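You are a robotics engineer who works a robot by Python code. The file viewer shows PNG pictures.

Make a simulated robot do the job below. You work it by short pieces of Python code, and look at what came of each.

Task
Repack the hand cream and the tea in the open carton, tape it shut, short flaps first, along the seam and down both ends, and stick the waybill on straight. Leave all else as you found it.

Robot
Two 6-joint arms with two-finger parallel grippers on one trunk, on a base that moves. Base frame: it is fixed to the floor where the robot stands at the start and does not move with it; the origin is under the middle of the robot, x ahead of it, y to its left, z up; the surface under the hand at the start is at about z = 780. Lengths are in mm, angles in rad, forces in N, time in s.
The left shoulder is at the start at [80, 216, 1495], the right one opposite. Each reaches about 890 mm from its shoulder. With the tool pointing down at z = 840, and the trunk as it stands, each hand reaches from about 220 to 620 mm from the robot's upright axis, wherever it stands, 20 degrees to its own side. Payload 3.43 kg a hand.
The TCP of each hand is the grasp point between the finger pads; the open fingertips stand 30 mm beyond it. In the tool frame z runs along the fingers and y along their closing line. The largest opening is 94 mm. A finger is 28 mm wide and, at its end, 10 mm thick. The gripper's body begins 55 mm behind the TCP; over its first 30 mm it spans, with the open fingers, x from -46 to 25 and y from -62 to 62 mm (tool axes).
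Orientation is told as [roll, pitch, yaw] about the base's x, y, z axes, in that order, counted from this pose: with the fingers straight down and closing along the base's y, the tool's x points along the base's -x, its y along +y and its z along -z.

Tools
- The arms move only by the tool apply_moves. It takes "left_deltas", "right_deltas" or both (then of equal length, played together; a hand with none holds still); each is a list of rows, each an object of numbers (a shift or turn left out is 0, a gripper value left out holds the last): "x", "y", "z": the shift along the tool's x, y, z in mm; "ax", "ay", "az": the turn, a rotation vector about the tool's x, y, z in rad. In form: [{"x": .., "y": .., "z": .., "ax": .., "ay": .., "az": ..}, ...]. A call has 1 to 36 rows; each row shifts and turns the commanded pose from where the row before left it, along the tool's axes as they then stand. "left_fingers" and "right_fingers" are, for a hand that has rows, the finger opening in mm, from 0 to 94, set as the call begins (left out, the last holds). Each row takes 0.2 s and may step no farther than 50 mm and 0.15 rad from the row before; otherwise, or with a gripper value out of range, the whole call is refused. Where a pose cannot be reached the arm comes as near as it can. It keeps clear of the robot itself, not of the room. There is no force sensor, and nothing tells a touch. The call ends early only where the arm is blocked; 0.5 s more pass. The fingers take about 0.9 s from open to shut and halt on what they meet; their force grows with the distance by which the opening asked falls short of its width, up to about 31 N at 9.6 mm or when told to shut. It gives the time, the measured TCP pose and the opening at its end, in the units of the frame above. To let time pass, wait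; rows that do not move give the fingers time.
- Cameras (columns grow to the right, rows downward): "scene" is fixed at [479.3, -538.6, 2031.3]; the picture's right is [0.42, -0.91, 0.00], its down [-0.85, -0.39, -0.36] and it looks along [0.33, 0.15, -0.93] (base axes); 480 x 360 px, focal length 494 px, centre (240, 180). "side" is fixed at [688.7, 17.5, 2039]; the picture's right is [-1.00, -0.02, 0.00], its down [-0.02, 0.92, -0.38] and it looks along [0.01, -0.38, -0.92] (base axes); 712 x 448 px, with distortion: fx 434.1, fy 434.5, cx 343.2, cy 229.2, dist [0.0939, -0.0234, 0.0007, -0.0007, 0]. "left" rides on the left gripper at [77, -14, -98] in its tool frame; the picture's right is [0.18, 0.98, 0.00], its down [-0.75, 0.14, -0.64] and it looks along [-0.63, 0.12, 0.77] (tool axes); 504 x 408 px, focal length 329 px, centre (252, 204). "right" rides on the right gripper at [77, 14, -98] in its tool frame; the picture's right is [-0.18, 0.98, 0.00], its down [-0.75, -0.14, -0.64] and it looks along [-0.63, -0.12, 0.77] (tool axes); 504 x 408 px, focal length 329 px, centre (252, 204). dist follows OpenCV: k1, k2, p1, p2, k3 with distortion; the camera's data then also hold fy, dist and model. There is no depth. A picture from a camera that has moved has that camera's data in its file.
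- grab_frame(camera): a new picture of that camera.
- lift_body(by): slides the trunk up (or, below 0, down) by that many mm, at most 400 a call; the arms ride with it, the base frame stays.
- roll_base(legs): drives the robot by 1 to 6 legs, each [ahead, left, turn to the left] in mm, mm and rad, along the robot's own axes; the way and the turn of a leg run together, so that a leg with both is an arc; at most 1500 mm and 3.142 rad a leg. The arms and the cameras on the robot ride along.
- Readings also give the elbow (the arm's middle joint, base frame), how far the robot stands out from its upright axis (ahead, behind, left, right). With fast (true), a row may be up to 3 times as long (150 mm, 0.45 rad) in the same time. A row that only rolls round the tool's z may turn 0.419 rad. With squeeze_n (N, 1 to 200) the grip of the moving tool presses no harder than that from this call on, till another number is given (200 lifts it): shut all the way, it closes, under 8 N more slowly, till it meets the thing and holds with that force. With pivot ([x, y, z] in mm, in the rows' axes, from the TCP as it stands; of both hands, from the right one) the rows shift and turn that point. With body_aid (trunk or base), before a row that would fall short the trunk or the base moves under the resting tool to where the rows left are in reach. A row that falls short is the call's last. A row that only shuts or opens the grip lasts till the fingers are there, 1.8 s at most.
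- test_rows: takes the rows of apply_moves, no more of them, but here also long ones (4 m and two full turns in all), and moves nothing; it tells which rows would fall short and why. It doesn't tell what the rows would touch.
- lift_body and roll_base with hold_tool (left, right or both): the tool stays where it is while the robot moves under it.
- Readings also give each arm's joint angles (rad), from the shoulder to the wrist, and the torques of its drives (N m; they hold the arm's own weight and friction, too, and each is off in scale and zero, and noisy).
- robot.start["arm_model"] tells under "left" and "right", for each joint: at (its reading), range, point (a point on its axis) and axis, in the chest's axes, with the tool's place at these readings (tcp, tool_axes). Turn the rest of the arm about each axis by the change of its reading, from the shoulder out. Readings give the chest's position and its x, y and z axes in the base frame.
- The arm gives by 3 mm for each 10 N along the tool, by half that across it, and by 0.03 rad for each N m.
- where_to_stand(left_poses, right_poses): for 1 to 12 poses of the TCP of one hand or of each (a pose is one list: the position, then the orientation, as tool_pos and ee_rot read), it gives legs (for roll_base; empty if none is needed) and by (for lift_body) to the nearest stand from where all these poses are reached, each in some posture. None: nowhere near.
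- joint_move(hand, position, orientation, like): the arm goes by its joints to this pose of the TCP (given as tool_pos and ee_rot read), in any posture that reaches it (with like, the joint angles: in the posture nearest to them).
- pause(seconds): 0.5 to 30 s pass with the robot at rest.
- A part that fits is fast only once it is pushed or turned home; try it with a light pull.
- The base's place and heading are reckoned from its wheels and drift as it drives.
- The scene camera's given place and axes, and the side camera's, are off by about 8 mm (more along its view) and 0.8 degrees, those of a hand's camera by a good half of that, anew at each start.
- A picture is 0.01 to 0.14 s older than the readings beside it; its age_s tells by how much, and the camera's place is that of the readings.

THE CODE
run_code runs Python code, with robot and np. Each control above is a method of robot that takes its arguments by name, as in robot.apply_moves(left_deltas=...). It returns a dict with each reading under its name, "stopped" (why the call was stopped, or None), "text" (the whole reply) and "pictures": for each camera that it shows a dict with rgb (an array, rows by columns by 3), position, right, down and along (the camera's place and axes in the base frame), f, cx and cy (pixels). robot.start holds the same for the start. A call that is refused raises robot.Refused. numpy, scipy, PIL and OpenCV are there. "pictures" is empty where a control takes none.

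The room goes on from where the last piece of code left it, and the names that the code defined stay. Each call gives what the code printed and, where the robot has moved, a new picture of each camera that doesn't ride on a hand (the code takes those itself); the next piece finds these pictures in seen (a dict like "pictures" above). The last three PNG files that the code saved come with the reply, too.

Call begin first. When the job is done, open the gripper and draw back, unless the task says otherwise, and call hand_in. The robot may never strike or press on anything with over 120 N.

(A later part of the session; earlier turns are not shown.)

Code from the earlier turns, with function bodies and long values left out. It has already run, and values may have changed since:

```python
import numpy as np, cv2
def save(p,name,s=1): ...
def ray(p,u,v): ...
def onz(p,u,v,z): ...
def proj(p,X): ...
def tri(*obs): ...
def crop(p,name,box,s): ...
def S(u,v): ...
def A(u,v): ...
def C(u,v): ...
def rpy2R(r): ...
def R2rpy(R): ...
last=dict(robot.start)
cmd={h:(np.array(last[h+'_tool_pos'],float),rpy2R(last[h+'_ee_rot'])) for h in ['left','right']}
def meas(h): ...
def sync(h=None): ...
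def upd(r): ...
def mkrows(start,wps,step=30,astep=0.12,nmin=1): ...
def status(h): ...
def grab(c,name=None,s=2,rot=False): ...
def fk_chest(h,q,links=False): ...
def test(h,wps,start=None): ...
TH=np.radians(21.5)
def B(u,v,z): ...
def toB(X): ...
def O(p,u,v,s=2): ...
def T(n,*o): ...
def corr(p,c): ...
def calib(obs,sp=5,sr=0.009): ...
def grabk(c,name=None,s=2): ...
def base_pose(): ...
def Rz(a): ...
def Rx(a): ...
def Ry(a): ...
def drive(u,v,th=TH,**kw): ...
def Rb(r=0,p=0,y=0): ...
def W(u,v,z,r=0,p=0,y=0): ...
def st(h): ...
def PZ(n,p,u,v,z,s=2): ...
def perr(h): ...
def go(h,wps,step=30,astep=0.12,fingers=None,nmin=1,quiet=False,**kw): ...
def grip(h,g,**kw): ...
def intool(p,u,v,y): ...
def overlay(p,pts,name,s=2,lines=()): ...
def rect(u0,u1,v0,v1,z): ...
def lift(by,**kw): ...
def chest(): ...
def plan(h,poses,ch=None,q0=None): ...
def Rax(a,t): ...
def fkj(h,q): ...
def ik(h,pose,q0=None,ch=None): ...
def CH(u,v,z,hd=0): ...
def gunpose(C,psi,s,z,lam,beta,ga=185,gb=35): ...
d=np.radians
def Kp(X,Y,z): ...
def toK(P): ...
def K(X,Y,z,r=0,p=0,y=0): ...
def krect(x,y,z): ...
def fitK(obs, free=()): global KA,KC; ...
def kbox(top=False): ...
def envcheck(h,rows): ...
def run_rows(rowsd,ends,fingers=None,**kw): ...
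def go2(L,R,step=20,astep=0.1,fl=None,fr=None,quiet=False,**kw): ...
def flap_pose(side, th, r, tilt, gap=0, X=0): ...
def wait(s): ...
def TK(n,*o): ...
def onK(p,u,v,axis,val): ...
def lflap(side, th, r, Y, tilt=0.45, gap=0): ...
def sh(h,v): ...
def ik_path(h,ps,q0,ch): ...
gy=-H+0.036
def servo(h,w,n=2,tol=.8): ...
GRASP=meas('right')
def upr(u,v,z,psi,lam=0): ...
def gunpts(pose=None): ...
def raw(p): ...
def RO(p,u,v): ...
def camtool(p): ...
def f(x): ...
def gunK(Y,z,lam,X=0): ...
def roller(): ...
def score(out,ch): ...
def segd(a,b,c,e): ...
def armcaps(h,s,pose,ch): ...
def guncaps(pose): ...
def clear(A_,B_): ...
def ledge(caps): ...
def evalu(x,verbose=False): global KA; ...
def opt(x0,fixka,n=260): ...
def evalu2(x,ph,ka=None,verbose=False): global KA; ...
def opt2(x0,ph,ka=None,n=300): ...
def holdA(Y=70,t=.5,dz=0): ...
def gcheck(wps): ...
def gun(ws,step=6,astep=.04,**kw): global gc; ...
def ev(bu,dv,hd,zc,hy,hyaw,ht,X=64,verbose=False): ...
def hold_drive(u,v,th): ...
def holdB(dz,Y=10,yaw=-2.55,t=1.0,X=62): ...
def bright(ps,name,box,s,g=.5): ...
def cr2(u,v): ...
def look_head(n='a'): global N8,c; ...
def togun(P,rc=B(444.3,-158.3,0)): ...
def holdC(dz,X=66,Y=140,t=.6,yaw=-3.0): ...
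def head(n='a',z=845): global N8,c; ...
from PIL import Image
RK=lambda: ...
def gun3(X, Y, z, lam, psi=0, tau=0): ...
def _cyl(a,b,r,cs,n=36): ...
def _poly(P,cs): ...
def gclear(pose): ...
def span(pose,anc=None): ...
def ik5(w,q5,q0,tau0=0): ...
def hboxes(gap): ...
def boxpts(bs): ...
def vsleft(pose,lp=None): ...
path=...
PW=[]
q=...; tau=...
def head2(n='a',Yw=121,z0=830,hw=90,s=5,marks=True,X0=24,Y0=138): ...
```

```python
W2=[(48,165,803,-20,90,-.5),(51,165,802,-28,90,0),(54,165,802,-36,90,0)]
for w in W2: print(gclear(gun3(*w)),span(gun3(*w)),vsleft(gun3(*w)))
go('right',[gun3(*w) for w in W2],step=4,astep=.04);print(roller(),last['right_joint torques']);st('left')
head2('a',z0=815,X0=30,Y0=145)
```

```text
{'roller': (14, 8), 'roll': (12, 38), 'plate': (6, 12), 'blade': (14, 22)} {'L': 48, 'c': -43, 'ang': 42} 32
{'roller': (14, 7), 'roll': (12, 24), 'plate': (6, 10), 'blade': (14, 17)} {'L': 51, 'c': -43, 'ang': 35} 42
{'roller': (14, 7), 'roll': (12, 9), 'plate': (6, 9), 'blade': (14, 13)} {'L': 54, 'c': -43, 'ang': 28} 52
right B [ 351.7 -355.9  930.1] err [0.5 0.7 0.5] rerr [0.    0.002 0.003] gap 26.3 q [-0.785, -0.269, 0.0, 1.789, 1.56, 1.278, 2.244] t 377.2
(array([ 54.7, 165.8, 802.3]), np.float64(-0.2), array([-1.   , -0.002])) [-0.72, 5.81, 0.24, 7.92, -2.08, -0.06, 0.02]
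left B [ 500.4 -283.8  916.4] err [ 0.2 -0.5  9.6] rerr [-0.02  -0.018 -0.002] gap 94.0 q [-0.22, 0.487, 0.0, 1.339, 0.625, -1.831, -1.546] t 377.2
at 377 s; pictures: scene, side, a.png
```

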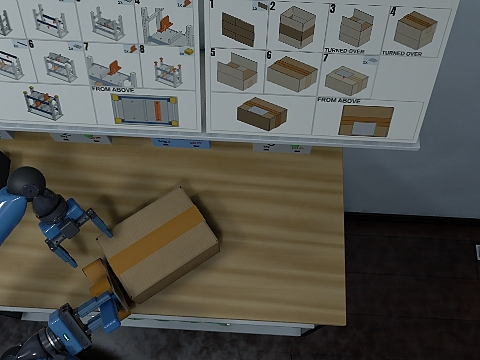

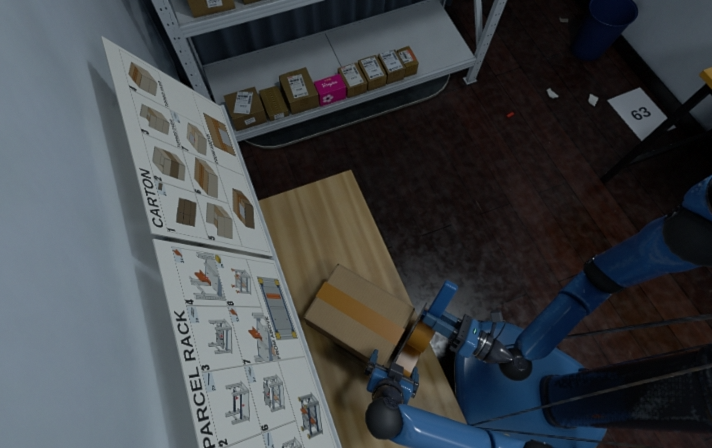

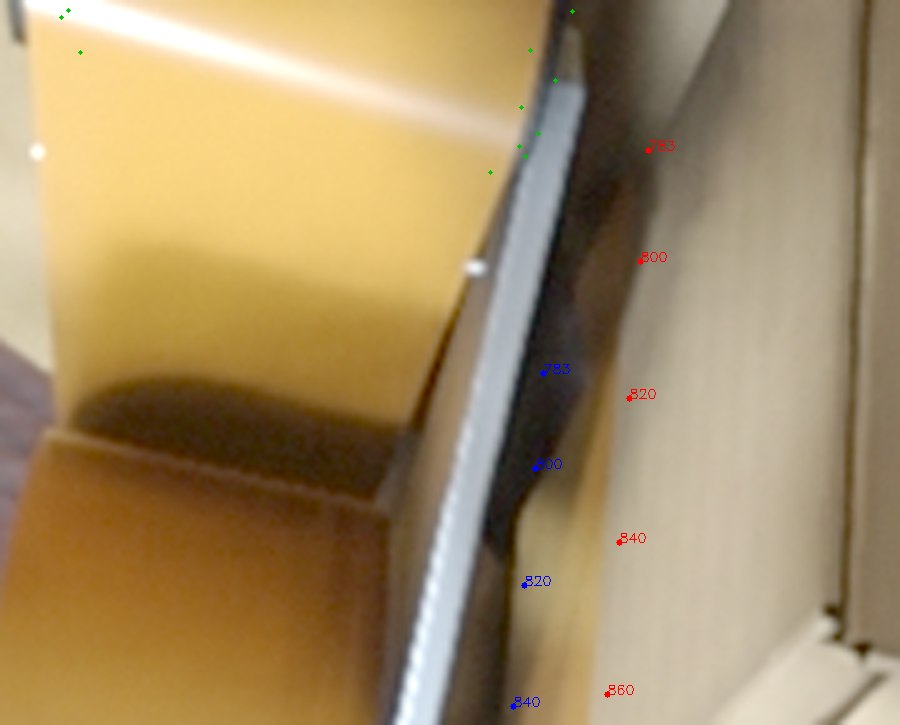

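```python
W2=[(60,166,801,-37,90,0),(58,176,802,-37,90,0)]
for w in W2: print(gclear(gun3(*w)),span(gun3(*w)),vsleft(gun3(*w)))
go('right',[gun3(*w) for w in W2],step=4,astep=.04);print(roller(),last['right_joint torques']);st('left')
head2('a',z0=815,X0=30,Y0=145,hw=110,s=4)
p=grab('scene');c=proj(p,Kp(30,150,830)).astype(int);bright([grab('scene') for i in range(3)],'b.png',(c[0]-45,c[1]-45,c[0]+45,c[1]+45),9)
```

```text
{'roller': (15, 6), 'roll': (13, 6), 'plate': (7, 8), 'blade': (15, 12)} {'L': 60, 'c': -44, 'ang': 29} 48
{'roller': (25, 7), 'roll': (23, 7), 'plate': (17, 9), 'blade': (25, 13)} {'L': 58, 'c': -54, 'ang': 29} 49
right B [ 346.3 -345.5  926.6] err [ 0.6  1.5 -0.6] rerr [-0.003  0.003  0.002] gap 26.3 q [-0.831, -0.272, 0.0, 1.78, 1.557, 1.323, 2.274] t 378.5
(array([ 58.9, 177.1, 800.9]), np.float64(-0.1), array([-1.,  0.])) [-1.07, 5.68, 0.16, 7.23, -2.19, -0.01, 0.16]
left B [ 500.4 -283.8  916.4] err [ 0.2 -0.5  9.6] rerr [-0.02  -0.018 -0.002] gap 94.0 q [-0.22, 0.487, 0.0, 1.339, 0.625, -1.831, -1.546] t 378.5
at 379 s; pictures: scene, side, a.png, b.png
```

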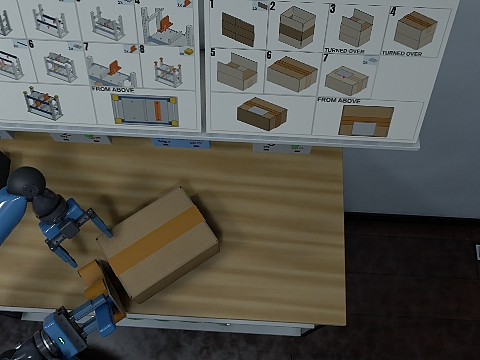

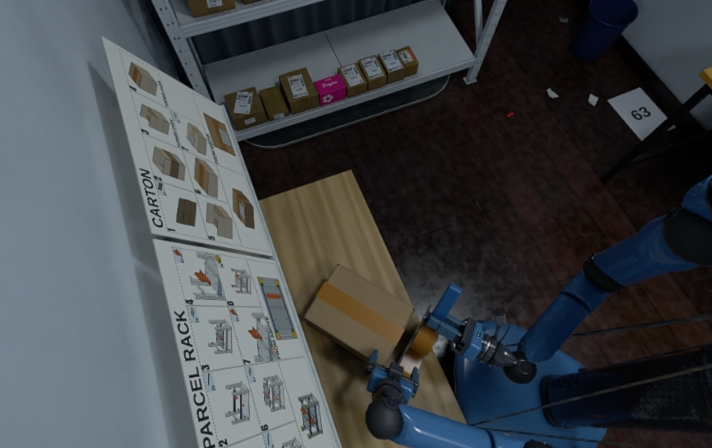

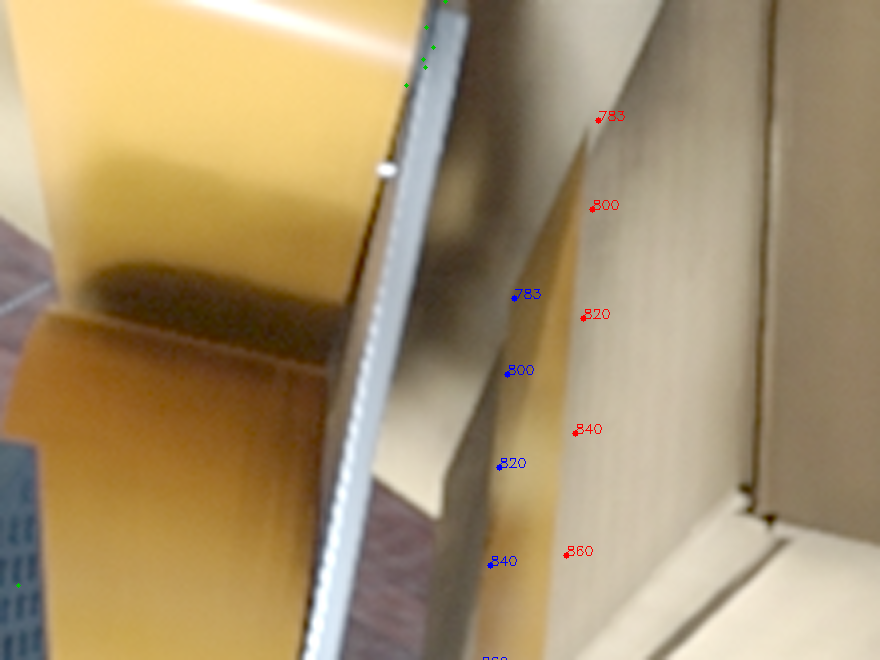

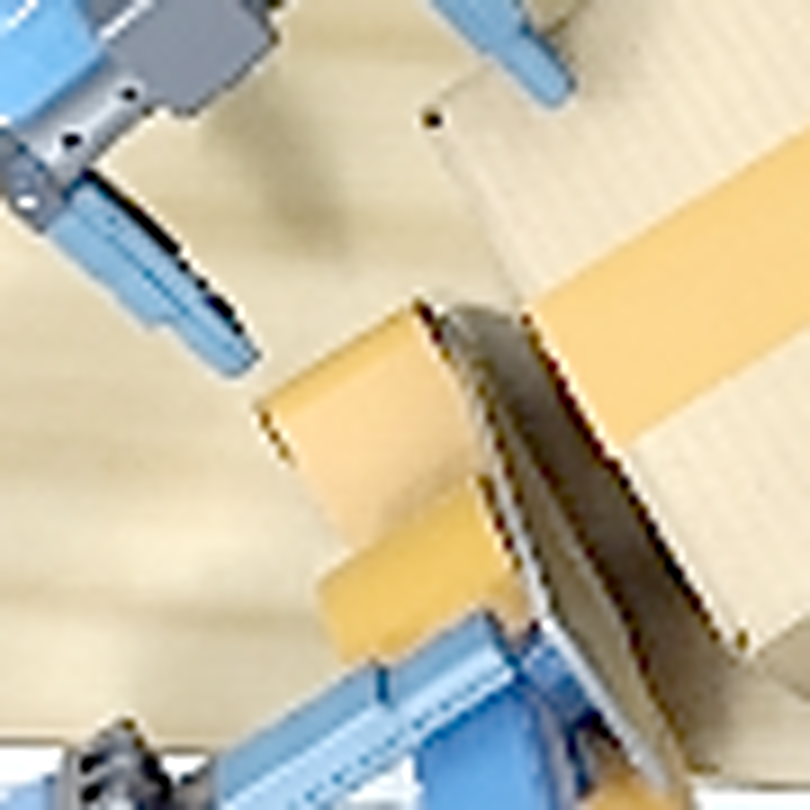

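```python
W2=[(40,190,815,-30,90,0),(0,205,850,-15,90,0),(-30,205,870,-10,90,0)]
for w in W2: print(gclear(gun3(*w)),vsleft(gun3(*w)))
plan('right',[gun3(*w) for w in W2])
go('right',[gun3(*w) for w in W2],step=15,astep=.08);print(roller(),last['right_joint torques']);st('left')
head2('a',z0=825,X0=10,Y0=145,hw=110,s=4);grabk('left','b.png')
```

```text
{'roller': (39, 20), 'roll': (37, 33), 'plate': (31, 23), 'blade': (39, 29)} 43
{'roller': (54, 55), 'roll': (52, 93), 'plate': (46, 59), 'blade': (54, 72)} 49
{'roller': (54, 75), 'roll': (55, 120), 'plate': (46, 80), 'blade': (54, 94)} 68
[ 335.6 -337.1  955.8] q [-0.88 -0.29  0.    1.89  1.58  1.38  2.07] err 0.0 marg 0.63 elb [ -75. -326.  985.] wr [ 207. -178.  956.]
[ 326.5 -325.2 1016.8] q [-0.94 -0.3   0.    2.08  1.6   1.44  1.62] err 0.2 marg 0.48 elb [ -74. -331.  986.] wr [ 198. -166. 1017.]
[ 314.7 -334.7 1043. ] q [-0.93 -0.33  0.    2.19  1.61  1.43  1.45] err 0.0 marg 0.37 elb [ -85. -336.  988.] wr [ 186. -175. 1043.]
right B [ 316.1 -333.9 1042.6] err [ 1.4  0.8 -0.4] rerr [ 0.005 -0.006  0.003] gap 26.3 q [-0.929, -0.332, 0.0, 2.192, 1.614, 1.429, 1.459] t 381.2
(array([-27. , 205. , 870.1]), np.float64(-0.0), array([-1.,  0.])) [-1.37, 3.08, 0.19, 6.98, -2.07, -0.84, 0.0]
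left B [ 501.3 -284.1  914.5] err [ 1.  -0.8  7.7] rerr [-0.02  -0.018 -0.002] gap 93.9 q [-0.22, 0.487, 0.0, 1.337, 0.625, -1.831, -1.546] t 381.2
at 381 s; pictures: scene, side, a.png, b.png
```

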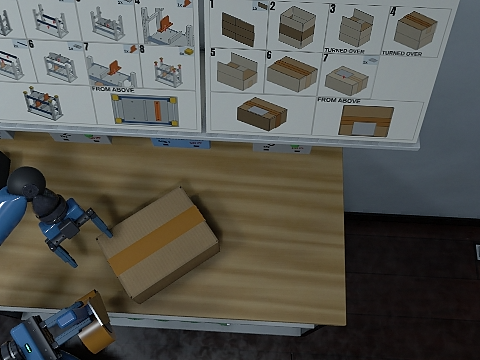

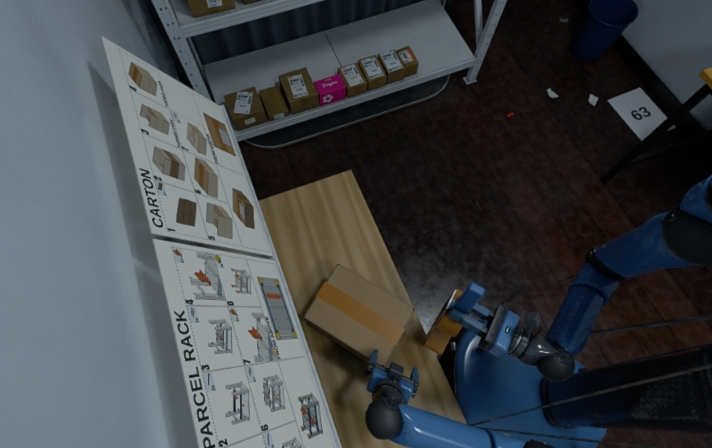

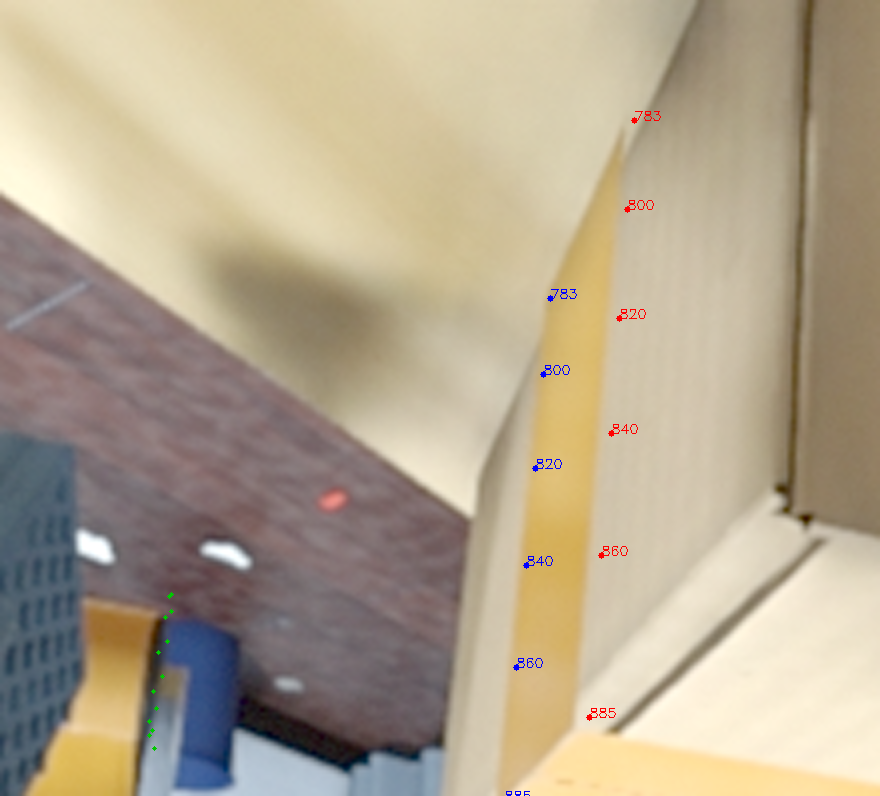

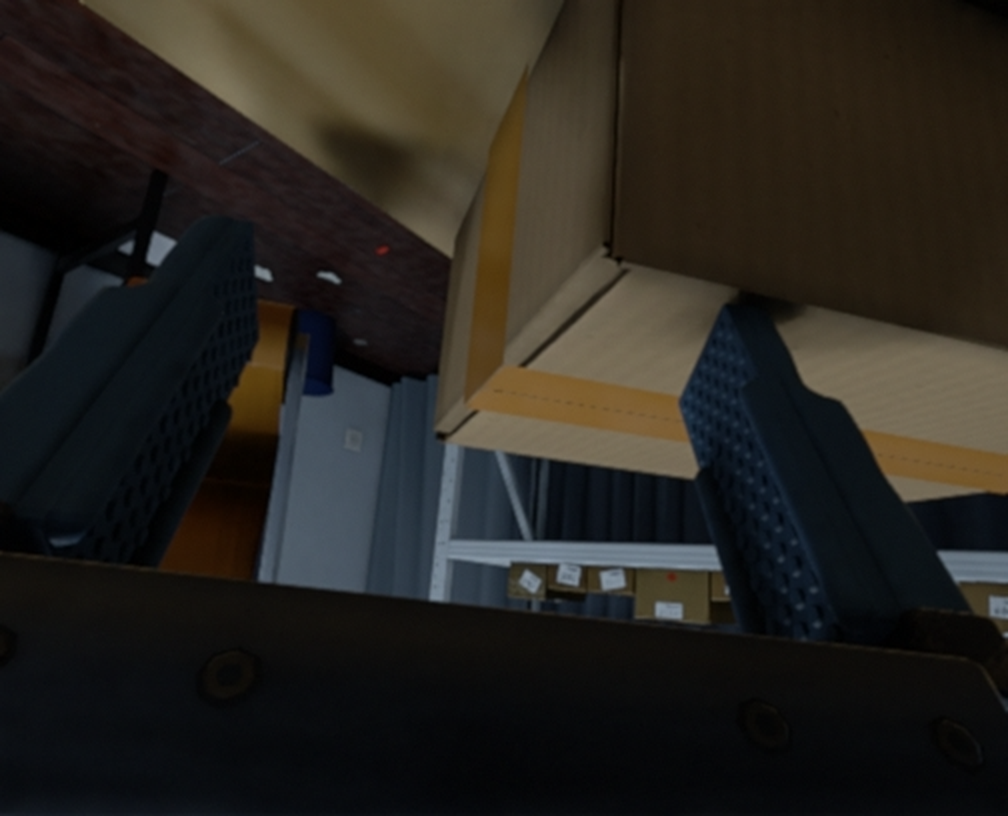

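```python
sync('left')
go('left',[holdC(25),sh('left',[0,0,70])],step=20)
print(gy,toB(GRASP[0]) if isinstance(GRASP,tuple) else GRASP)
print(last['robot x, y, heading'],last['stands out'],toB(last['chest position']))
ch=CH(55,77,1495,d(-11.7))
q0=np.array([0,0,0,1.8,1.5,-1.,.7])
plan('right',[upr(450,-10,1090,d(126)),W(470,24,980,0,0,gy),W(470.8,25.3,822,0,0,gy)],ch,q0)
```

```text
left B [ 502.8 -285.9  977.7] err [ 1.6 -1.8 -6.8] rerr [0.024 0.02  0.007] gap 94.3 q [-0.225, 0.543, 0.0, 1.445, 0.656, -1.984, -1.421] t 382.7
-1.5347963267948965 [470.8  25.3 822.3]
[22.1, -62.3, -0.019] [649.0, 390.0, 381.0, 366.0] [  -2.2  -63.9 1342.6]
[ 450.  -10. 1090.] q [-0.31 -0.43  0.    1.93  1.7  -0.53  1.42] err 0.0 marg 0.64 elb [ -28. -162. 1151.] wr [ 284. -130. 1090.]
[470.  24. 980.] q [-0.63  0.18  0.    1.63  0.   -1.81  1.96] err 0.0 marg 0.20 elb [ 182. -108. 1145.] wr [ 470.   24. 1185.]
[470.8  25.3 822. ] q [-0.64  0.25  0.    1.03  0.   -1.28  1.97] err 0.1 marg 0.73 elb [ 204.  -98. 1154.] wr [ 471.   25. 1027.]
at 383 s; pictures: scene, side
```

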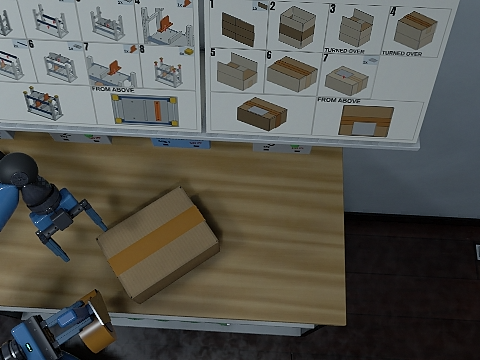

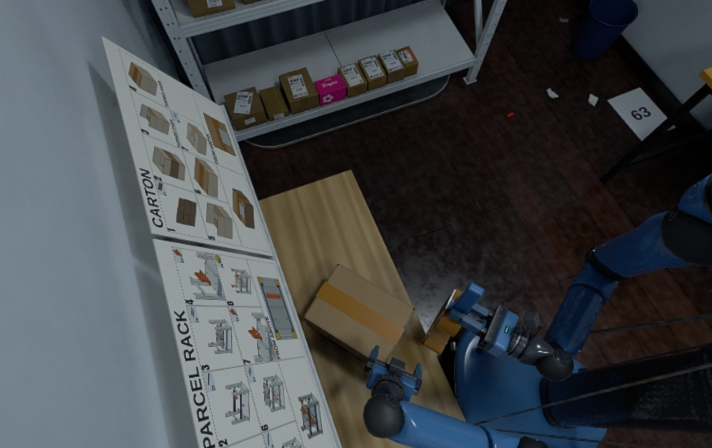

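```python
def fkW(h,q,ch=None):
    cp,cR_=ch or chest();p,R,_,_=fkj(h,np.array(q,float));return cp+cR_@p,cR_@R
def jpath(h,qs,dq=.1):
    q=np.array(last[h+'_joint angles'],float);p0,R0=fkW(h,q);pm,Rm=cmd[h];L=[]
    for Q in qs:
        Q=np.array(Q,float);n=int(np.ceil(np.abs(Q-q).max()/dq))
        for i in range(1,n+1):
            p,R=fkW(h,q+(Q-q)*i/n);L.append((p+(pm-p0),R@R0.T@Rm))
        q=Q
    return L
def jgo(h,qs,dq=.1,**kw):
    L=jpath(h,qs,dq);return go(h,L,step=48,astep=.148,**kw)
lift(150)
qL=[0.35,-0.1,0,1.8,0,-1.7,0.]
for w in jpath('left',[qL],.2): print(toB(w[0]))
jgo('left',[qL],.08)
```

```text
chest [22.5, -61.8, 1491.8] None
[ 522.3 -242.  1091.8]
[ 534.8 -195.2 1059.2]
[ 541.  -146.6 1029.3]
[ 540.5  -97.2 1002.3]
[533.5 -48.  978.4]
[520.1  -0.  957.9]
[500.8  45.8 940.9]
[476.   88.6 927.6]
left B [475.4  88.4 928.4] err [-0.6 -0.2  0.8] rerr [ 0.004 -0.001 -0.003] gap 94.3 q [0.351, -0.101, 0.0, 1.81, -0.005, -1.71, -0.002] t 389.8
at 390 s; pictures: scene, side
```

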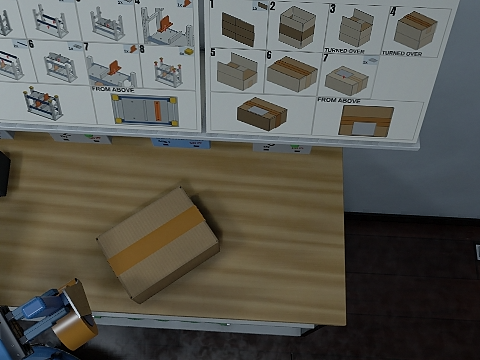

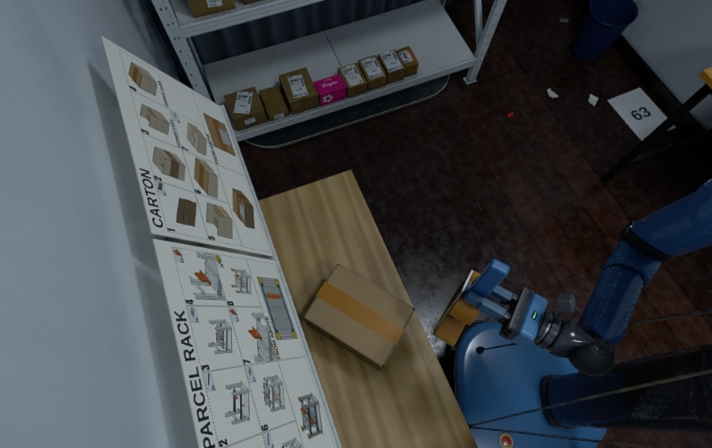

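```python
p,R=cmd['left'];go('left',[(B(400,130,1000),R)])
qR=[[-0.4,-0.3,0,2.05,1.6,-0.5,1.45],[-0.5,0.05,0,1.8,0.6,-1.4,1.75],[-0.63,0.18,0,1.63,0,-1.81,1.96]]
L=jpath('right',qR,.2)
for w in L:
    g=gclear(w);print(toB(w[0]),min(v[0] for v in g.values()),min(v[1] for v in g.values()),round(ledge(guncaps(w))),vsleft(w))
```

```text
left B [ 400.5  131.4 1001.7] err [0.5 1.4 1.7] rerr [ 0.002 -0.003 -0.003] gap 94.3 q [0.506, -0.279, 0.0, 2.196, -0.003, -1.915, -0.159] t 391.0
[ 344.7 -326.6 1199.3] 134 230 268 220
[ 368.5 -315.4 1205.1] 139 234 241 225
[ 388.7 -302.2 1209.4] 144 237 219 232
[ 405.  -287.3 1211.9] 147 239 199 240
[ 417.2 -271.4 1212.6] 150 238 182 250
[ 425.1 -254.9 1211.3] 153 236 170 258
[ 428.6 -238.5 1208.2] 156 232 162 250
[ 427.6 -222.6 1203.3] 160 226 159 243
[ 422.2 -207.9 1196.9] 164 219 161 227
[ 412.4 -194.8 1189.3] 169 211 168 210
[ 418.5 -157.4 1166.7] 159 189 161 174
[ 421.9 -130.7 1134.8] 143 157 163 121
[ 423.7 -117.8 1098.2] 123 123 174 89
[ 424.6 -119.5 1062.4] 99 97 191 78
[ 424.8 -134.6 1032.6] 75 88 208 81
[ 415.7 -150.8 1001.5] 62 86 234 92
[ 406.  -173.   982.2] 47 106 252 116
[ 396.3 -197.7  975.8] 50 145 262 148
at 391 s; pictures: scene, side
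```

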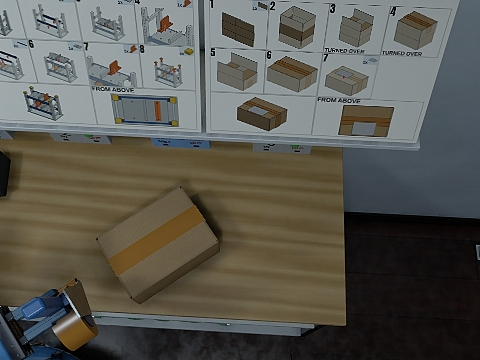

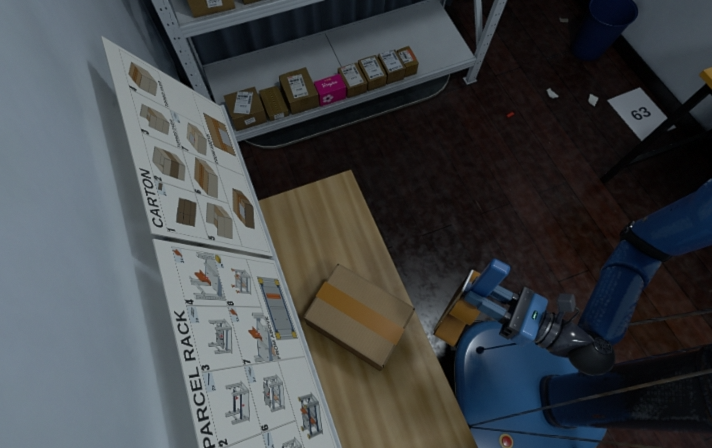

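```python
jgo('right',qR[:1],.07)
jgo('right',qR[1:],.06)
drive(55,77,TH-d(11.7));st('right');st('left')
```

```text
right B [ 413.  -193.8 1187.6] err [ 0.6  1.  -1.7] rerr [ 0.     0.008 -0.009] gap 26.3 q [-0.405, -0.3, 0.0, 2.051, 1.585, -0.487, 1.464] t 397.1
right B [ 392.4 -196.6  977.1] err [-2.8  1.   0.5] rerr [ 0.002 -0.001  0.002] gap 26.3 q [-0.625, 0.173, 0.0, 1.642, 0.01, -1.815, 1.955] t 403.0
base [49.3 74.3  0. ] 0.174 None
right B [464.9  15.2 977.9] err [0. 0. 0.] rerr [0. 0. 0.] gap 26.3 q [-0.628, 0.176, 0.0, 1.639, 0.003, -1.819, 1.958] t 405.4
left B [ 408.3  340.8 1002. ] err [0. 0. 0.] rerr [0. 0. 0.] gap 94.3 q [0.503, -0.279, 0.0, 2.196, -0.005, -1.916, -0.157] t 405.4
at 405 s; pictures: scene, side
```

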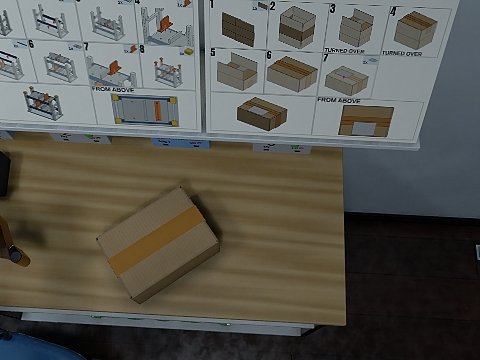

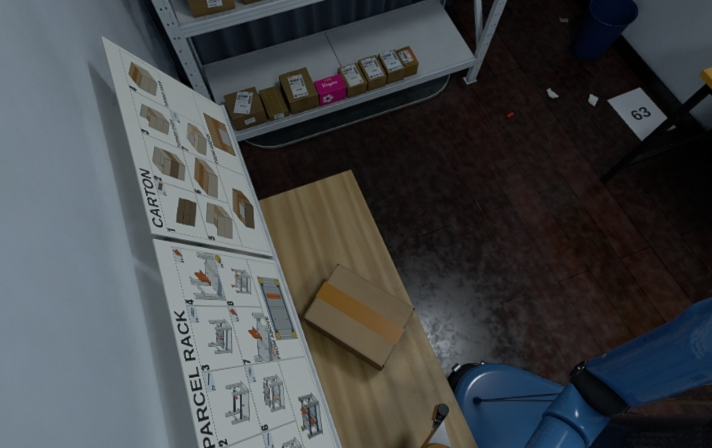

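```python
go('right',[W(470.8,25.3,960,0,0,gy),W(470.8,25.3,836,0,0,gy)],step=20)
def cmp_start(c,box,s,name):
    a=robot.start['pictures'][c]['rgb'][box[1]:box[3],box[0]:box[2]];b=grab(c)['rgb'][box[1]:box[3],box[0]:box[2]]
    im=np.hstack([a,b]).astype(float);im=(np.clip(im/np.percentile(im,99),0,1)**.7*255).astype(np.uint8)
    Image.fromarray(cv2.resize(im,None,fx=s,fy=s,interpolation=cv2.INTER_CUBIC)).save(name)
cmp_start('scene',(0,130,250,330),3,'a.png');cmp_start('side',(290,240,500,448),3,'b.png');grabk('right','c.png')
```

```text
right B [470.1  28.4 836.6] err [-0.7  3.1  0.6] rerr [ 0.002  0.002 -0.001] gap 26.3 q [-0.644, 0.241, 0.0, 1.105, 0.0, -1.347, 1.983] t 408.4
at 408 s; pictures: scene, side, a.png, b.png, c.png
```

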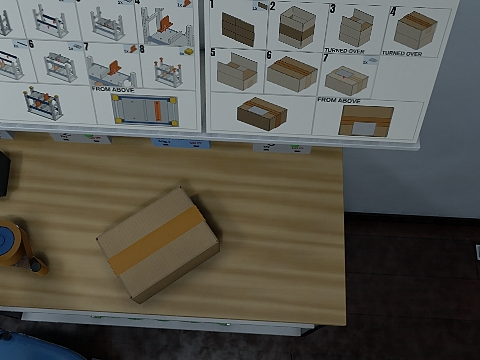

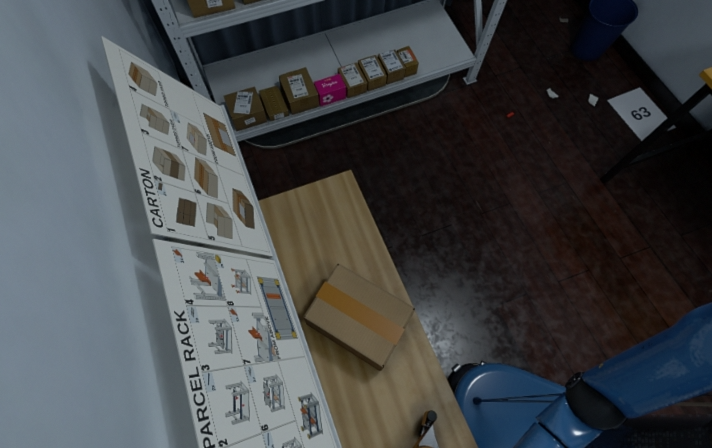

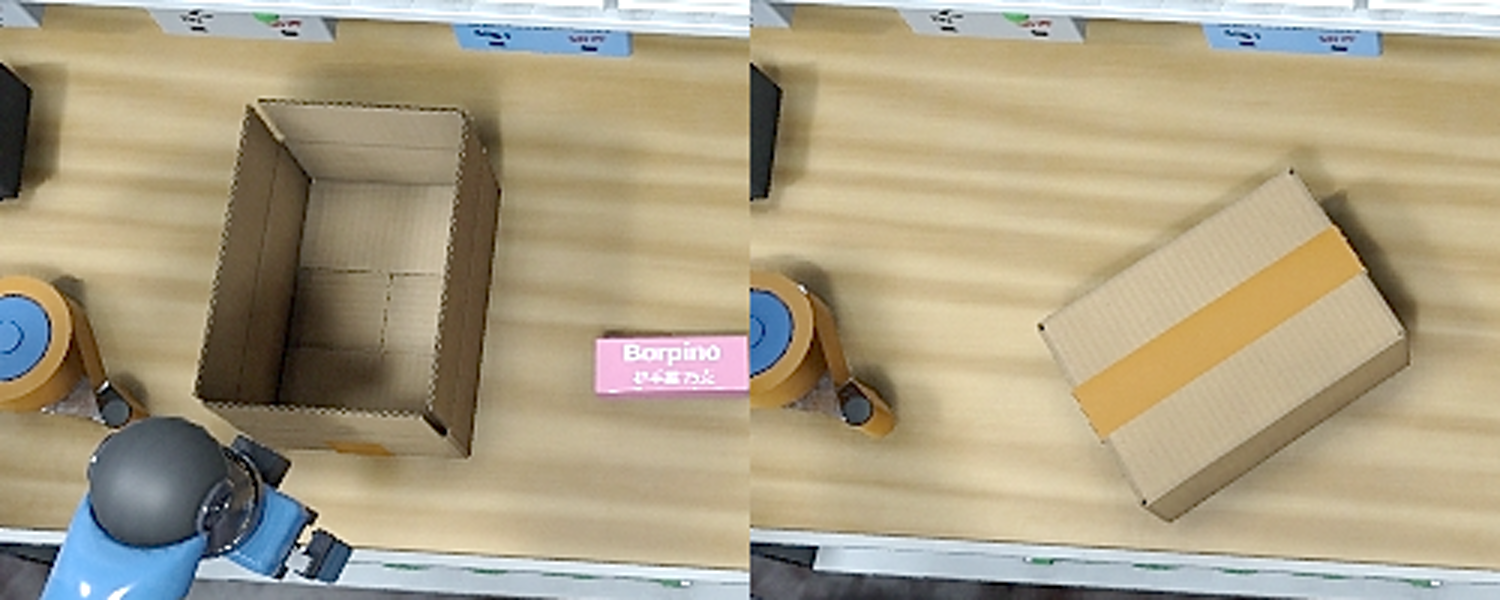

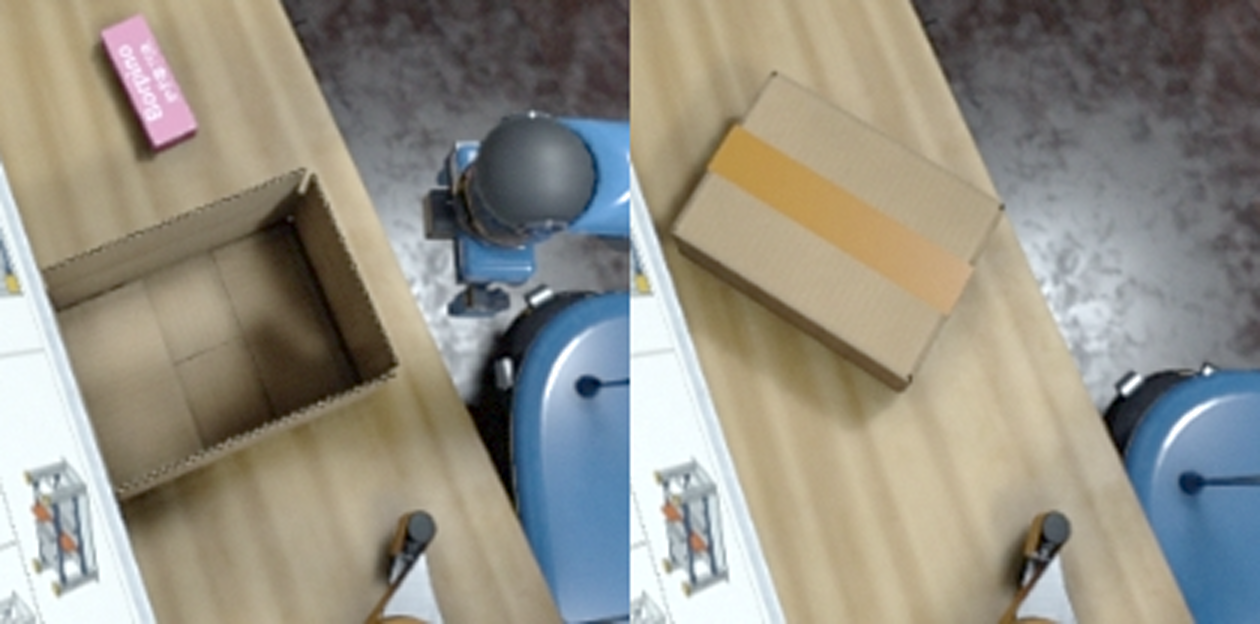

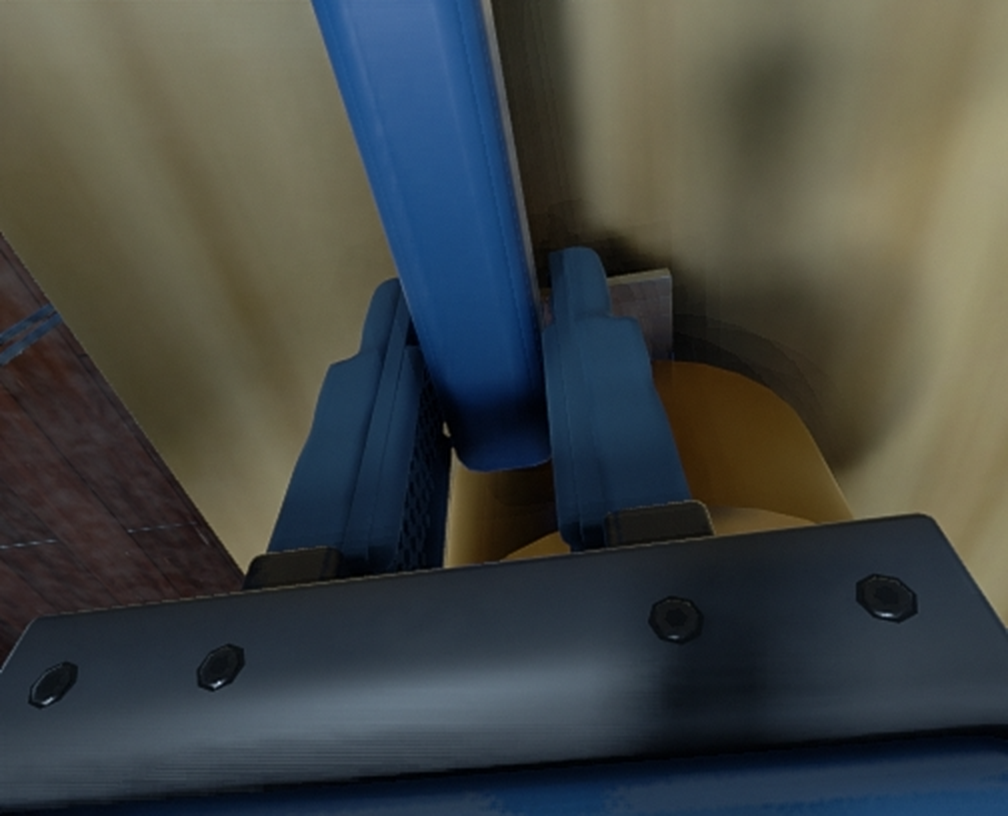

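```python
go('right',[W(470.8,25.3,826,0,0,gy)],step=5)
go('right',[W(470.8,25.3,821,0,0,gy)],step=2.5)
grip('right',55)
go('right',[W(470.8,25.3,900,0,0,gy),W(470.8,25.3,990,0,0,gy)],step=20)
cmp_start('scene',(0,130,250,330),3,'a.png');grabk('right','c.png')
```

```text
right B [470.1  28.1 826.5] err [-0.7  2.8  0.5] rerr [ 0.002  0.002 -0.001] gap 26.3 q [-0.646, 0.253, 0.0, 1.054, 0.0, -1.306, 1.983] t 409.0
right B [469.9  28.9 821.7] err [-0.9  3.6  0.7] rerr [ 0.002  0.    -0.001] gap 26.3 q [-0.648, 0.262, 0.0, 1.025, -0.002, -1.286, 1.986] t 409.9
right B [470.2  28.3 821.2] err [-0.6  3.   0.2] rerr [ 0.002  0.002 -0.001] gap 55.3 q [-0.646, 0.262, 0.0, 1.019, 0.0, -1.281, 1.984] t 410.6
right B [467.5  29.7 990.5] err [-3.3  4.4  0.5] rerr [ 0.002  0.    -0.001] gap 55.3 q [-0.651, 0.195, 0.0, 1.656, 0.0, -1.85, 1.988] t 412.9
at 413 s; pictures: scene, side, a.png, c.png
```

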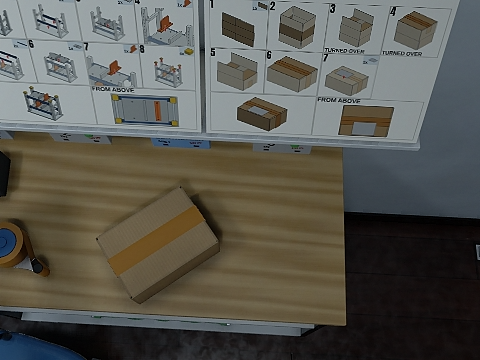

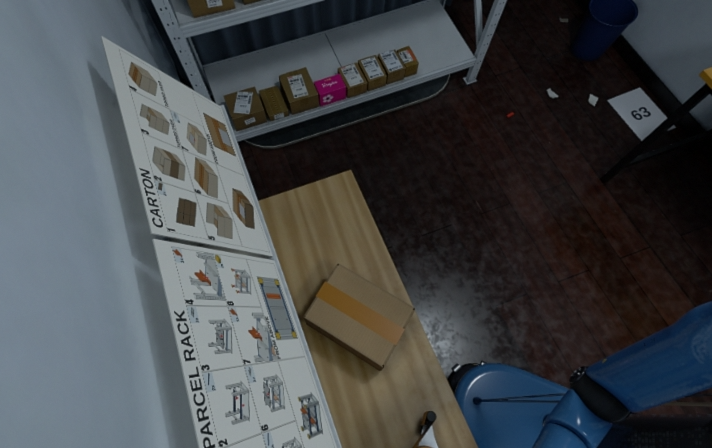

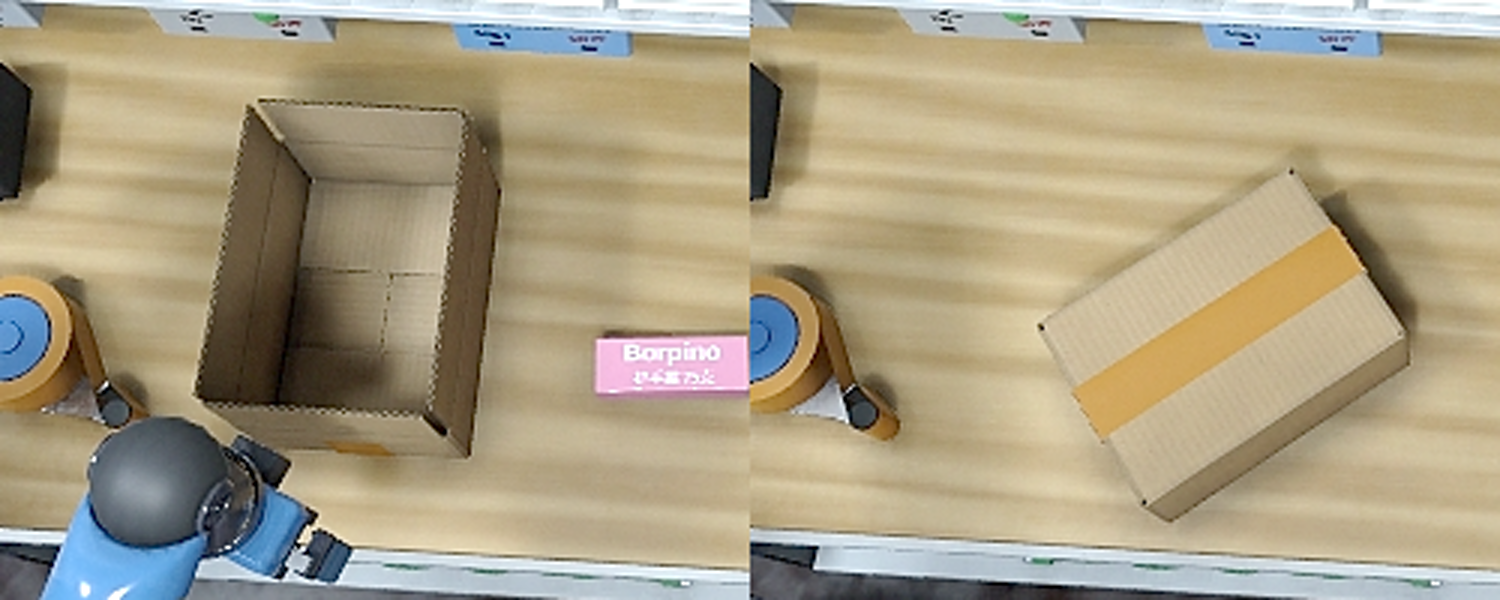

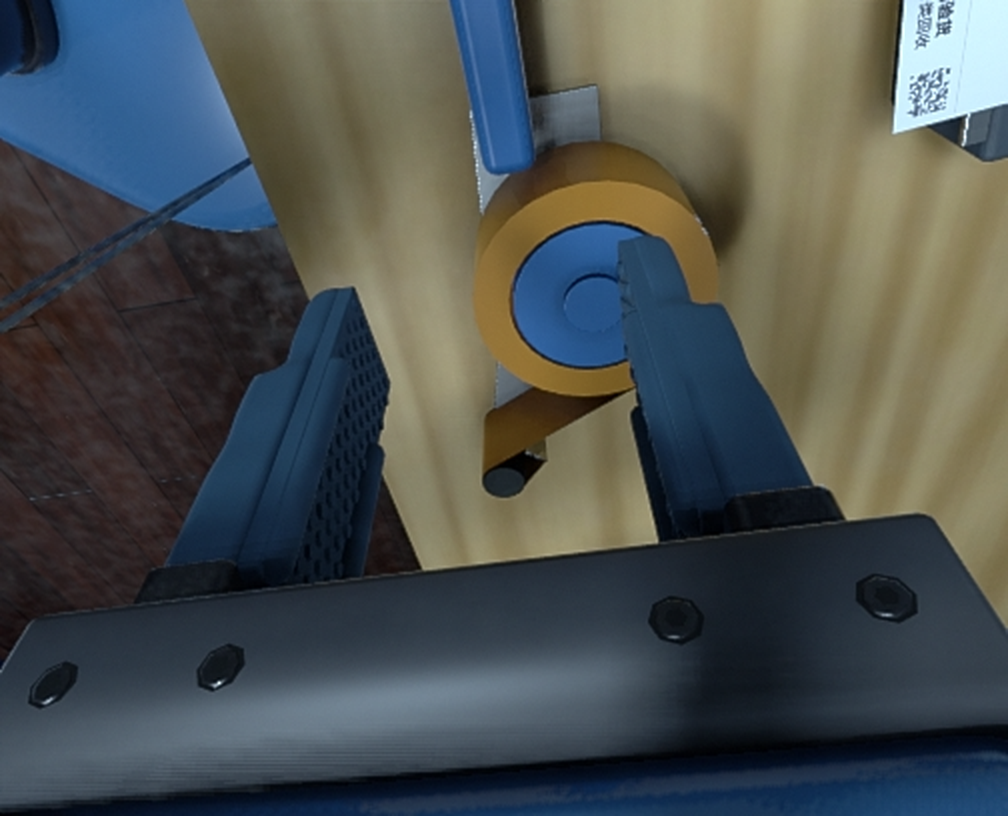

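```python
ws=[W(440,20,990,0,0,-.7),W(470,30,960,0,-.35,0)]
plan('right',ws)
go('right',ws,fingers=94);L1=grabk('right','a.png')
w=W(500,35,900,0,-1.0,0);plan('right',[w])
print(toB(meas('left')[0]))
```

```text
[440.  20. 990.] q [-0.66  0.12  0.    1.75  0.   -1.87  1.16] err 0.0 marg 0.14 elb [ 158. -120. 1137.] wr [ 440.   20. 1195.]
[470.  30. 960.] q [-0.74  0.02  0.    1.74 -0.18 -1.45  0.53] err 0.1 marg 0.55 elb [ 125. -133. 1131.] wr [ 400.   30. 1153.]
right B [470.2  35.1 961. ] err [0.2 5.1 1. ] rerr [-0.006 -0.003  0.001] gap 93.9 q [-0.747, 0.024, 0.0, 1.731, -0.187, -1.456, 0.539] t 416.1
[500.  35. 900.] q [-0.87 -0.08  0.    1.39 -0.98 -0.68  1.26] err 0.1 marg 1.00 elb [  94. -150. 1128.] wr [ 327.   35. 1011.]
[ 408.3  343.4 1000.6]
at 416 s; pictures: scene, side, a.png
```

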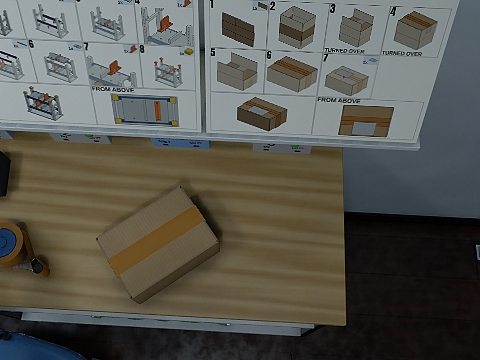

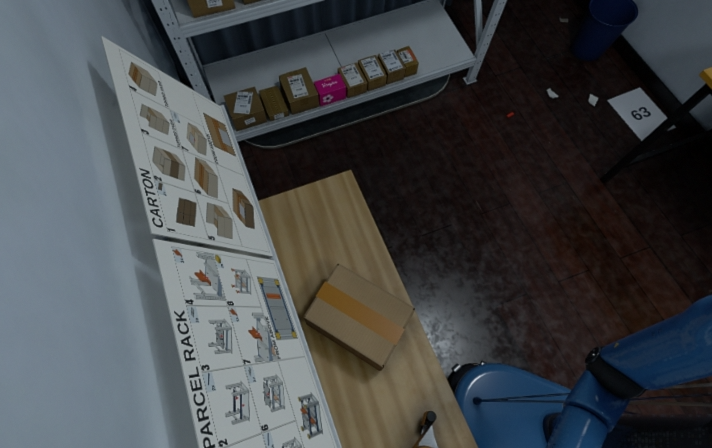

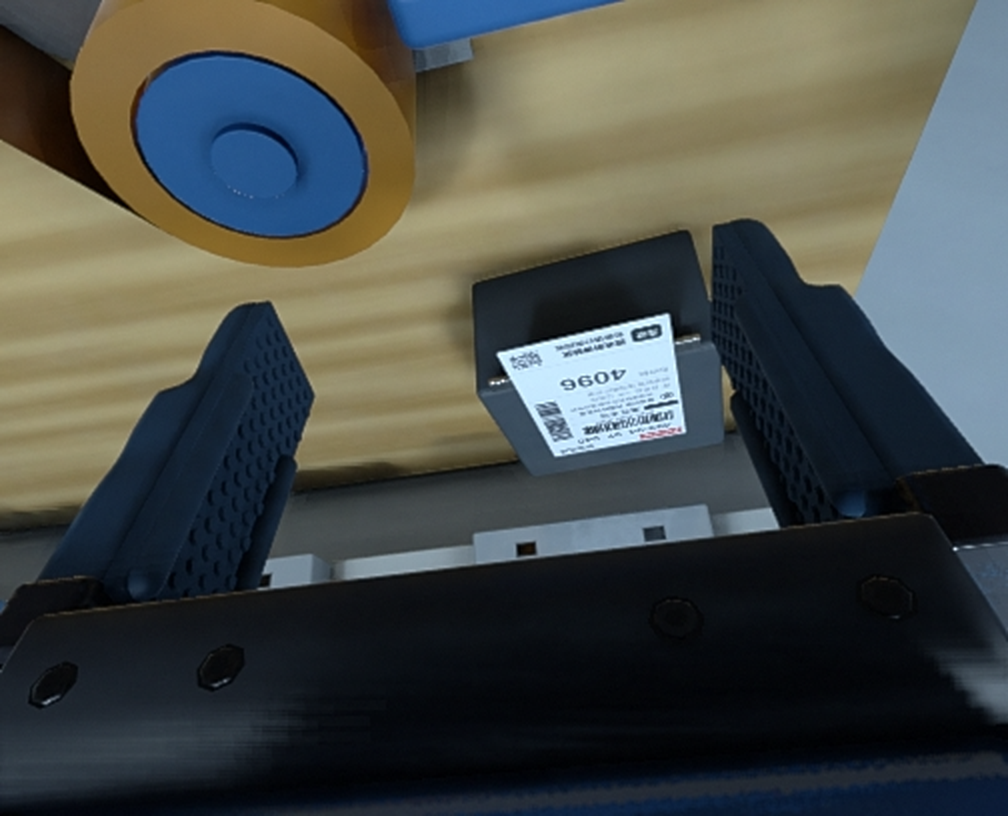

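```python
go('right',[W(430,-200,985,0,0,-.2)])
drive(40,-430,TH);st('right');st('left')
ws=[W(545,-670,960,0,0,.8),W(560,-670,925,0,0,1.9)]
plan('right',ws)
```

```text
right B [ 429.2 -195.   984.2] err [-0.8  5.  -0.8] rerr [-0.001 -0.005 -0.001] gap 93.9 q [-0.08, -0.021, 0.0, 1.899, 0.0, -1.871, 0.082] t 418.3
base [  37.2 -434.7    0. ] 0.376 None
right B [ 464.2 -618.7  983.5] err [0. 0. 0.] rerr [0. 0. 0.] gap 93.9 q [-0.08, -0.021, 0.0, 1.897, -0.002, -1.871, 0.082] t 422.6
left B [ 336.4  -94.1 1001.2] err [0. 0. 0.] rerr [0. 0. 0.] gap 94.3 q [0.503, -0.279, 0.0, 2.196, -0.005, -1.916, -0.157] t 422.6
[ 545. -670.  960.] q [ 0.05  0.2   0.    1.55  0.   -1.75 -0.85] err 0.0 marg 0.25 elb [ 226. -652. 1144.] wr [ 545. -670. 1165.]
[ 560. -670.  925.] q [ 0.05  0.24  0.    1.39  0.   -1.63 -1.95] err 0.2 marg 0.38 elb [ 241. -653. 1149.] wr [ 560. -670. 1130.]
at 423 s; pictures: scene, side
```

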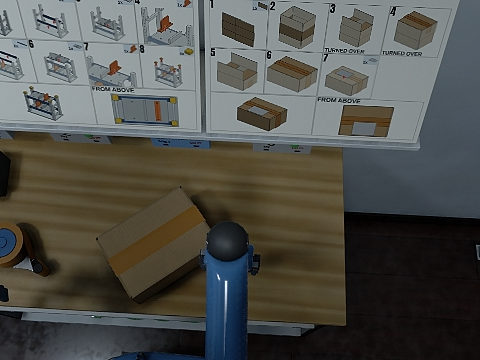

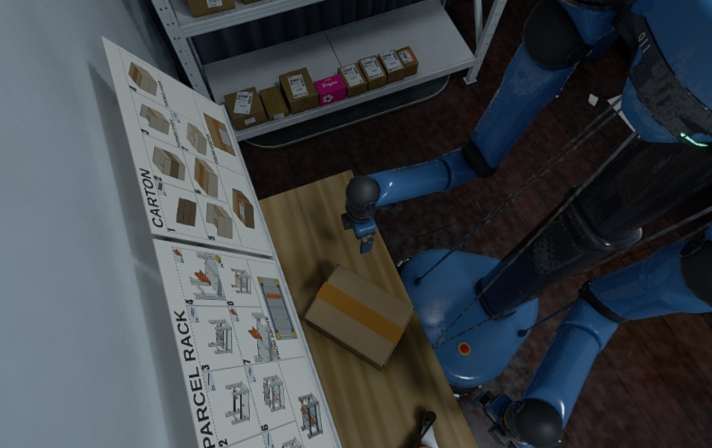

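```python
go('right',[W(545,-670,960,0,0,.8),W(590,-640,900,0,0,1.9)])
F1=grabk('right');overlay(F1,[Kp(x,-121,z) for x in (-24,24) for z in (800,820,840,860)],'a.png',lines=kbox())
bright([grab('right') for i in range(3)],'b.png',(100,0,420,300),3)
```

```text
right B [ 589.2 -640.7  901.6] err [-0.8 -0.7  1.6] rerr [0.002 0.005 0.003] gap 93.9 q [-0.012, 0.337, 0.0, 1.175, 0.002, -1.513, -1.892] t 426.5
at 426 s; pictures: scene, side, a.png, b.png
```

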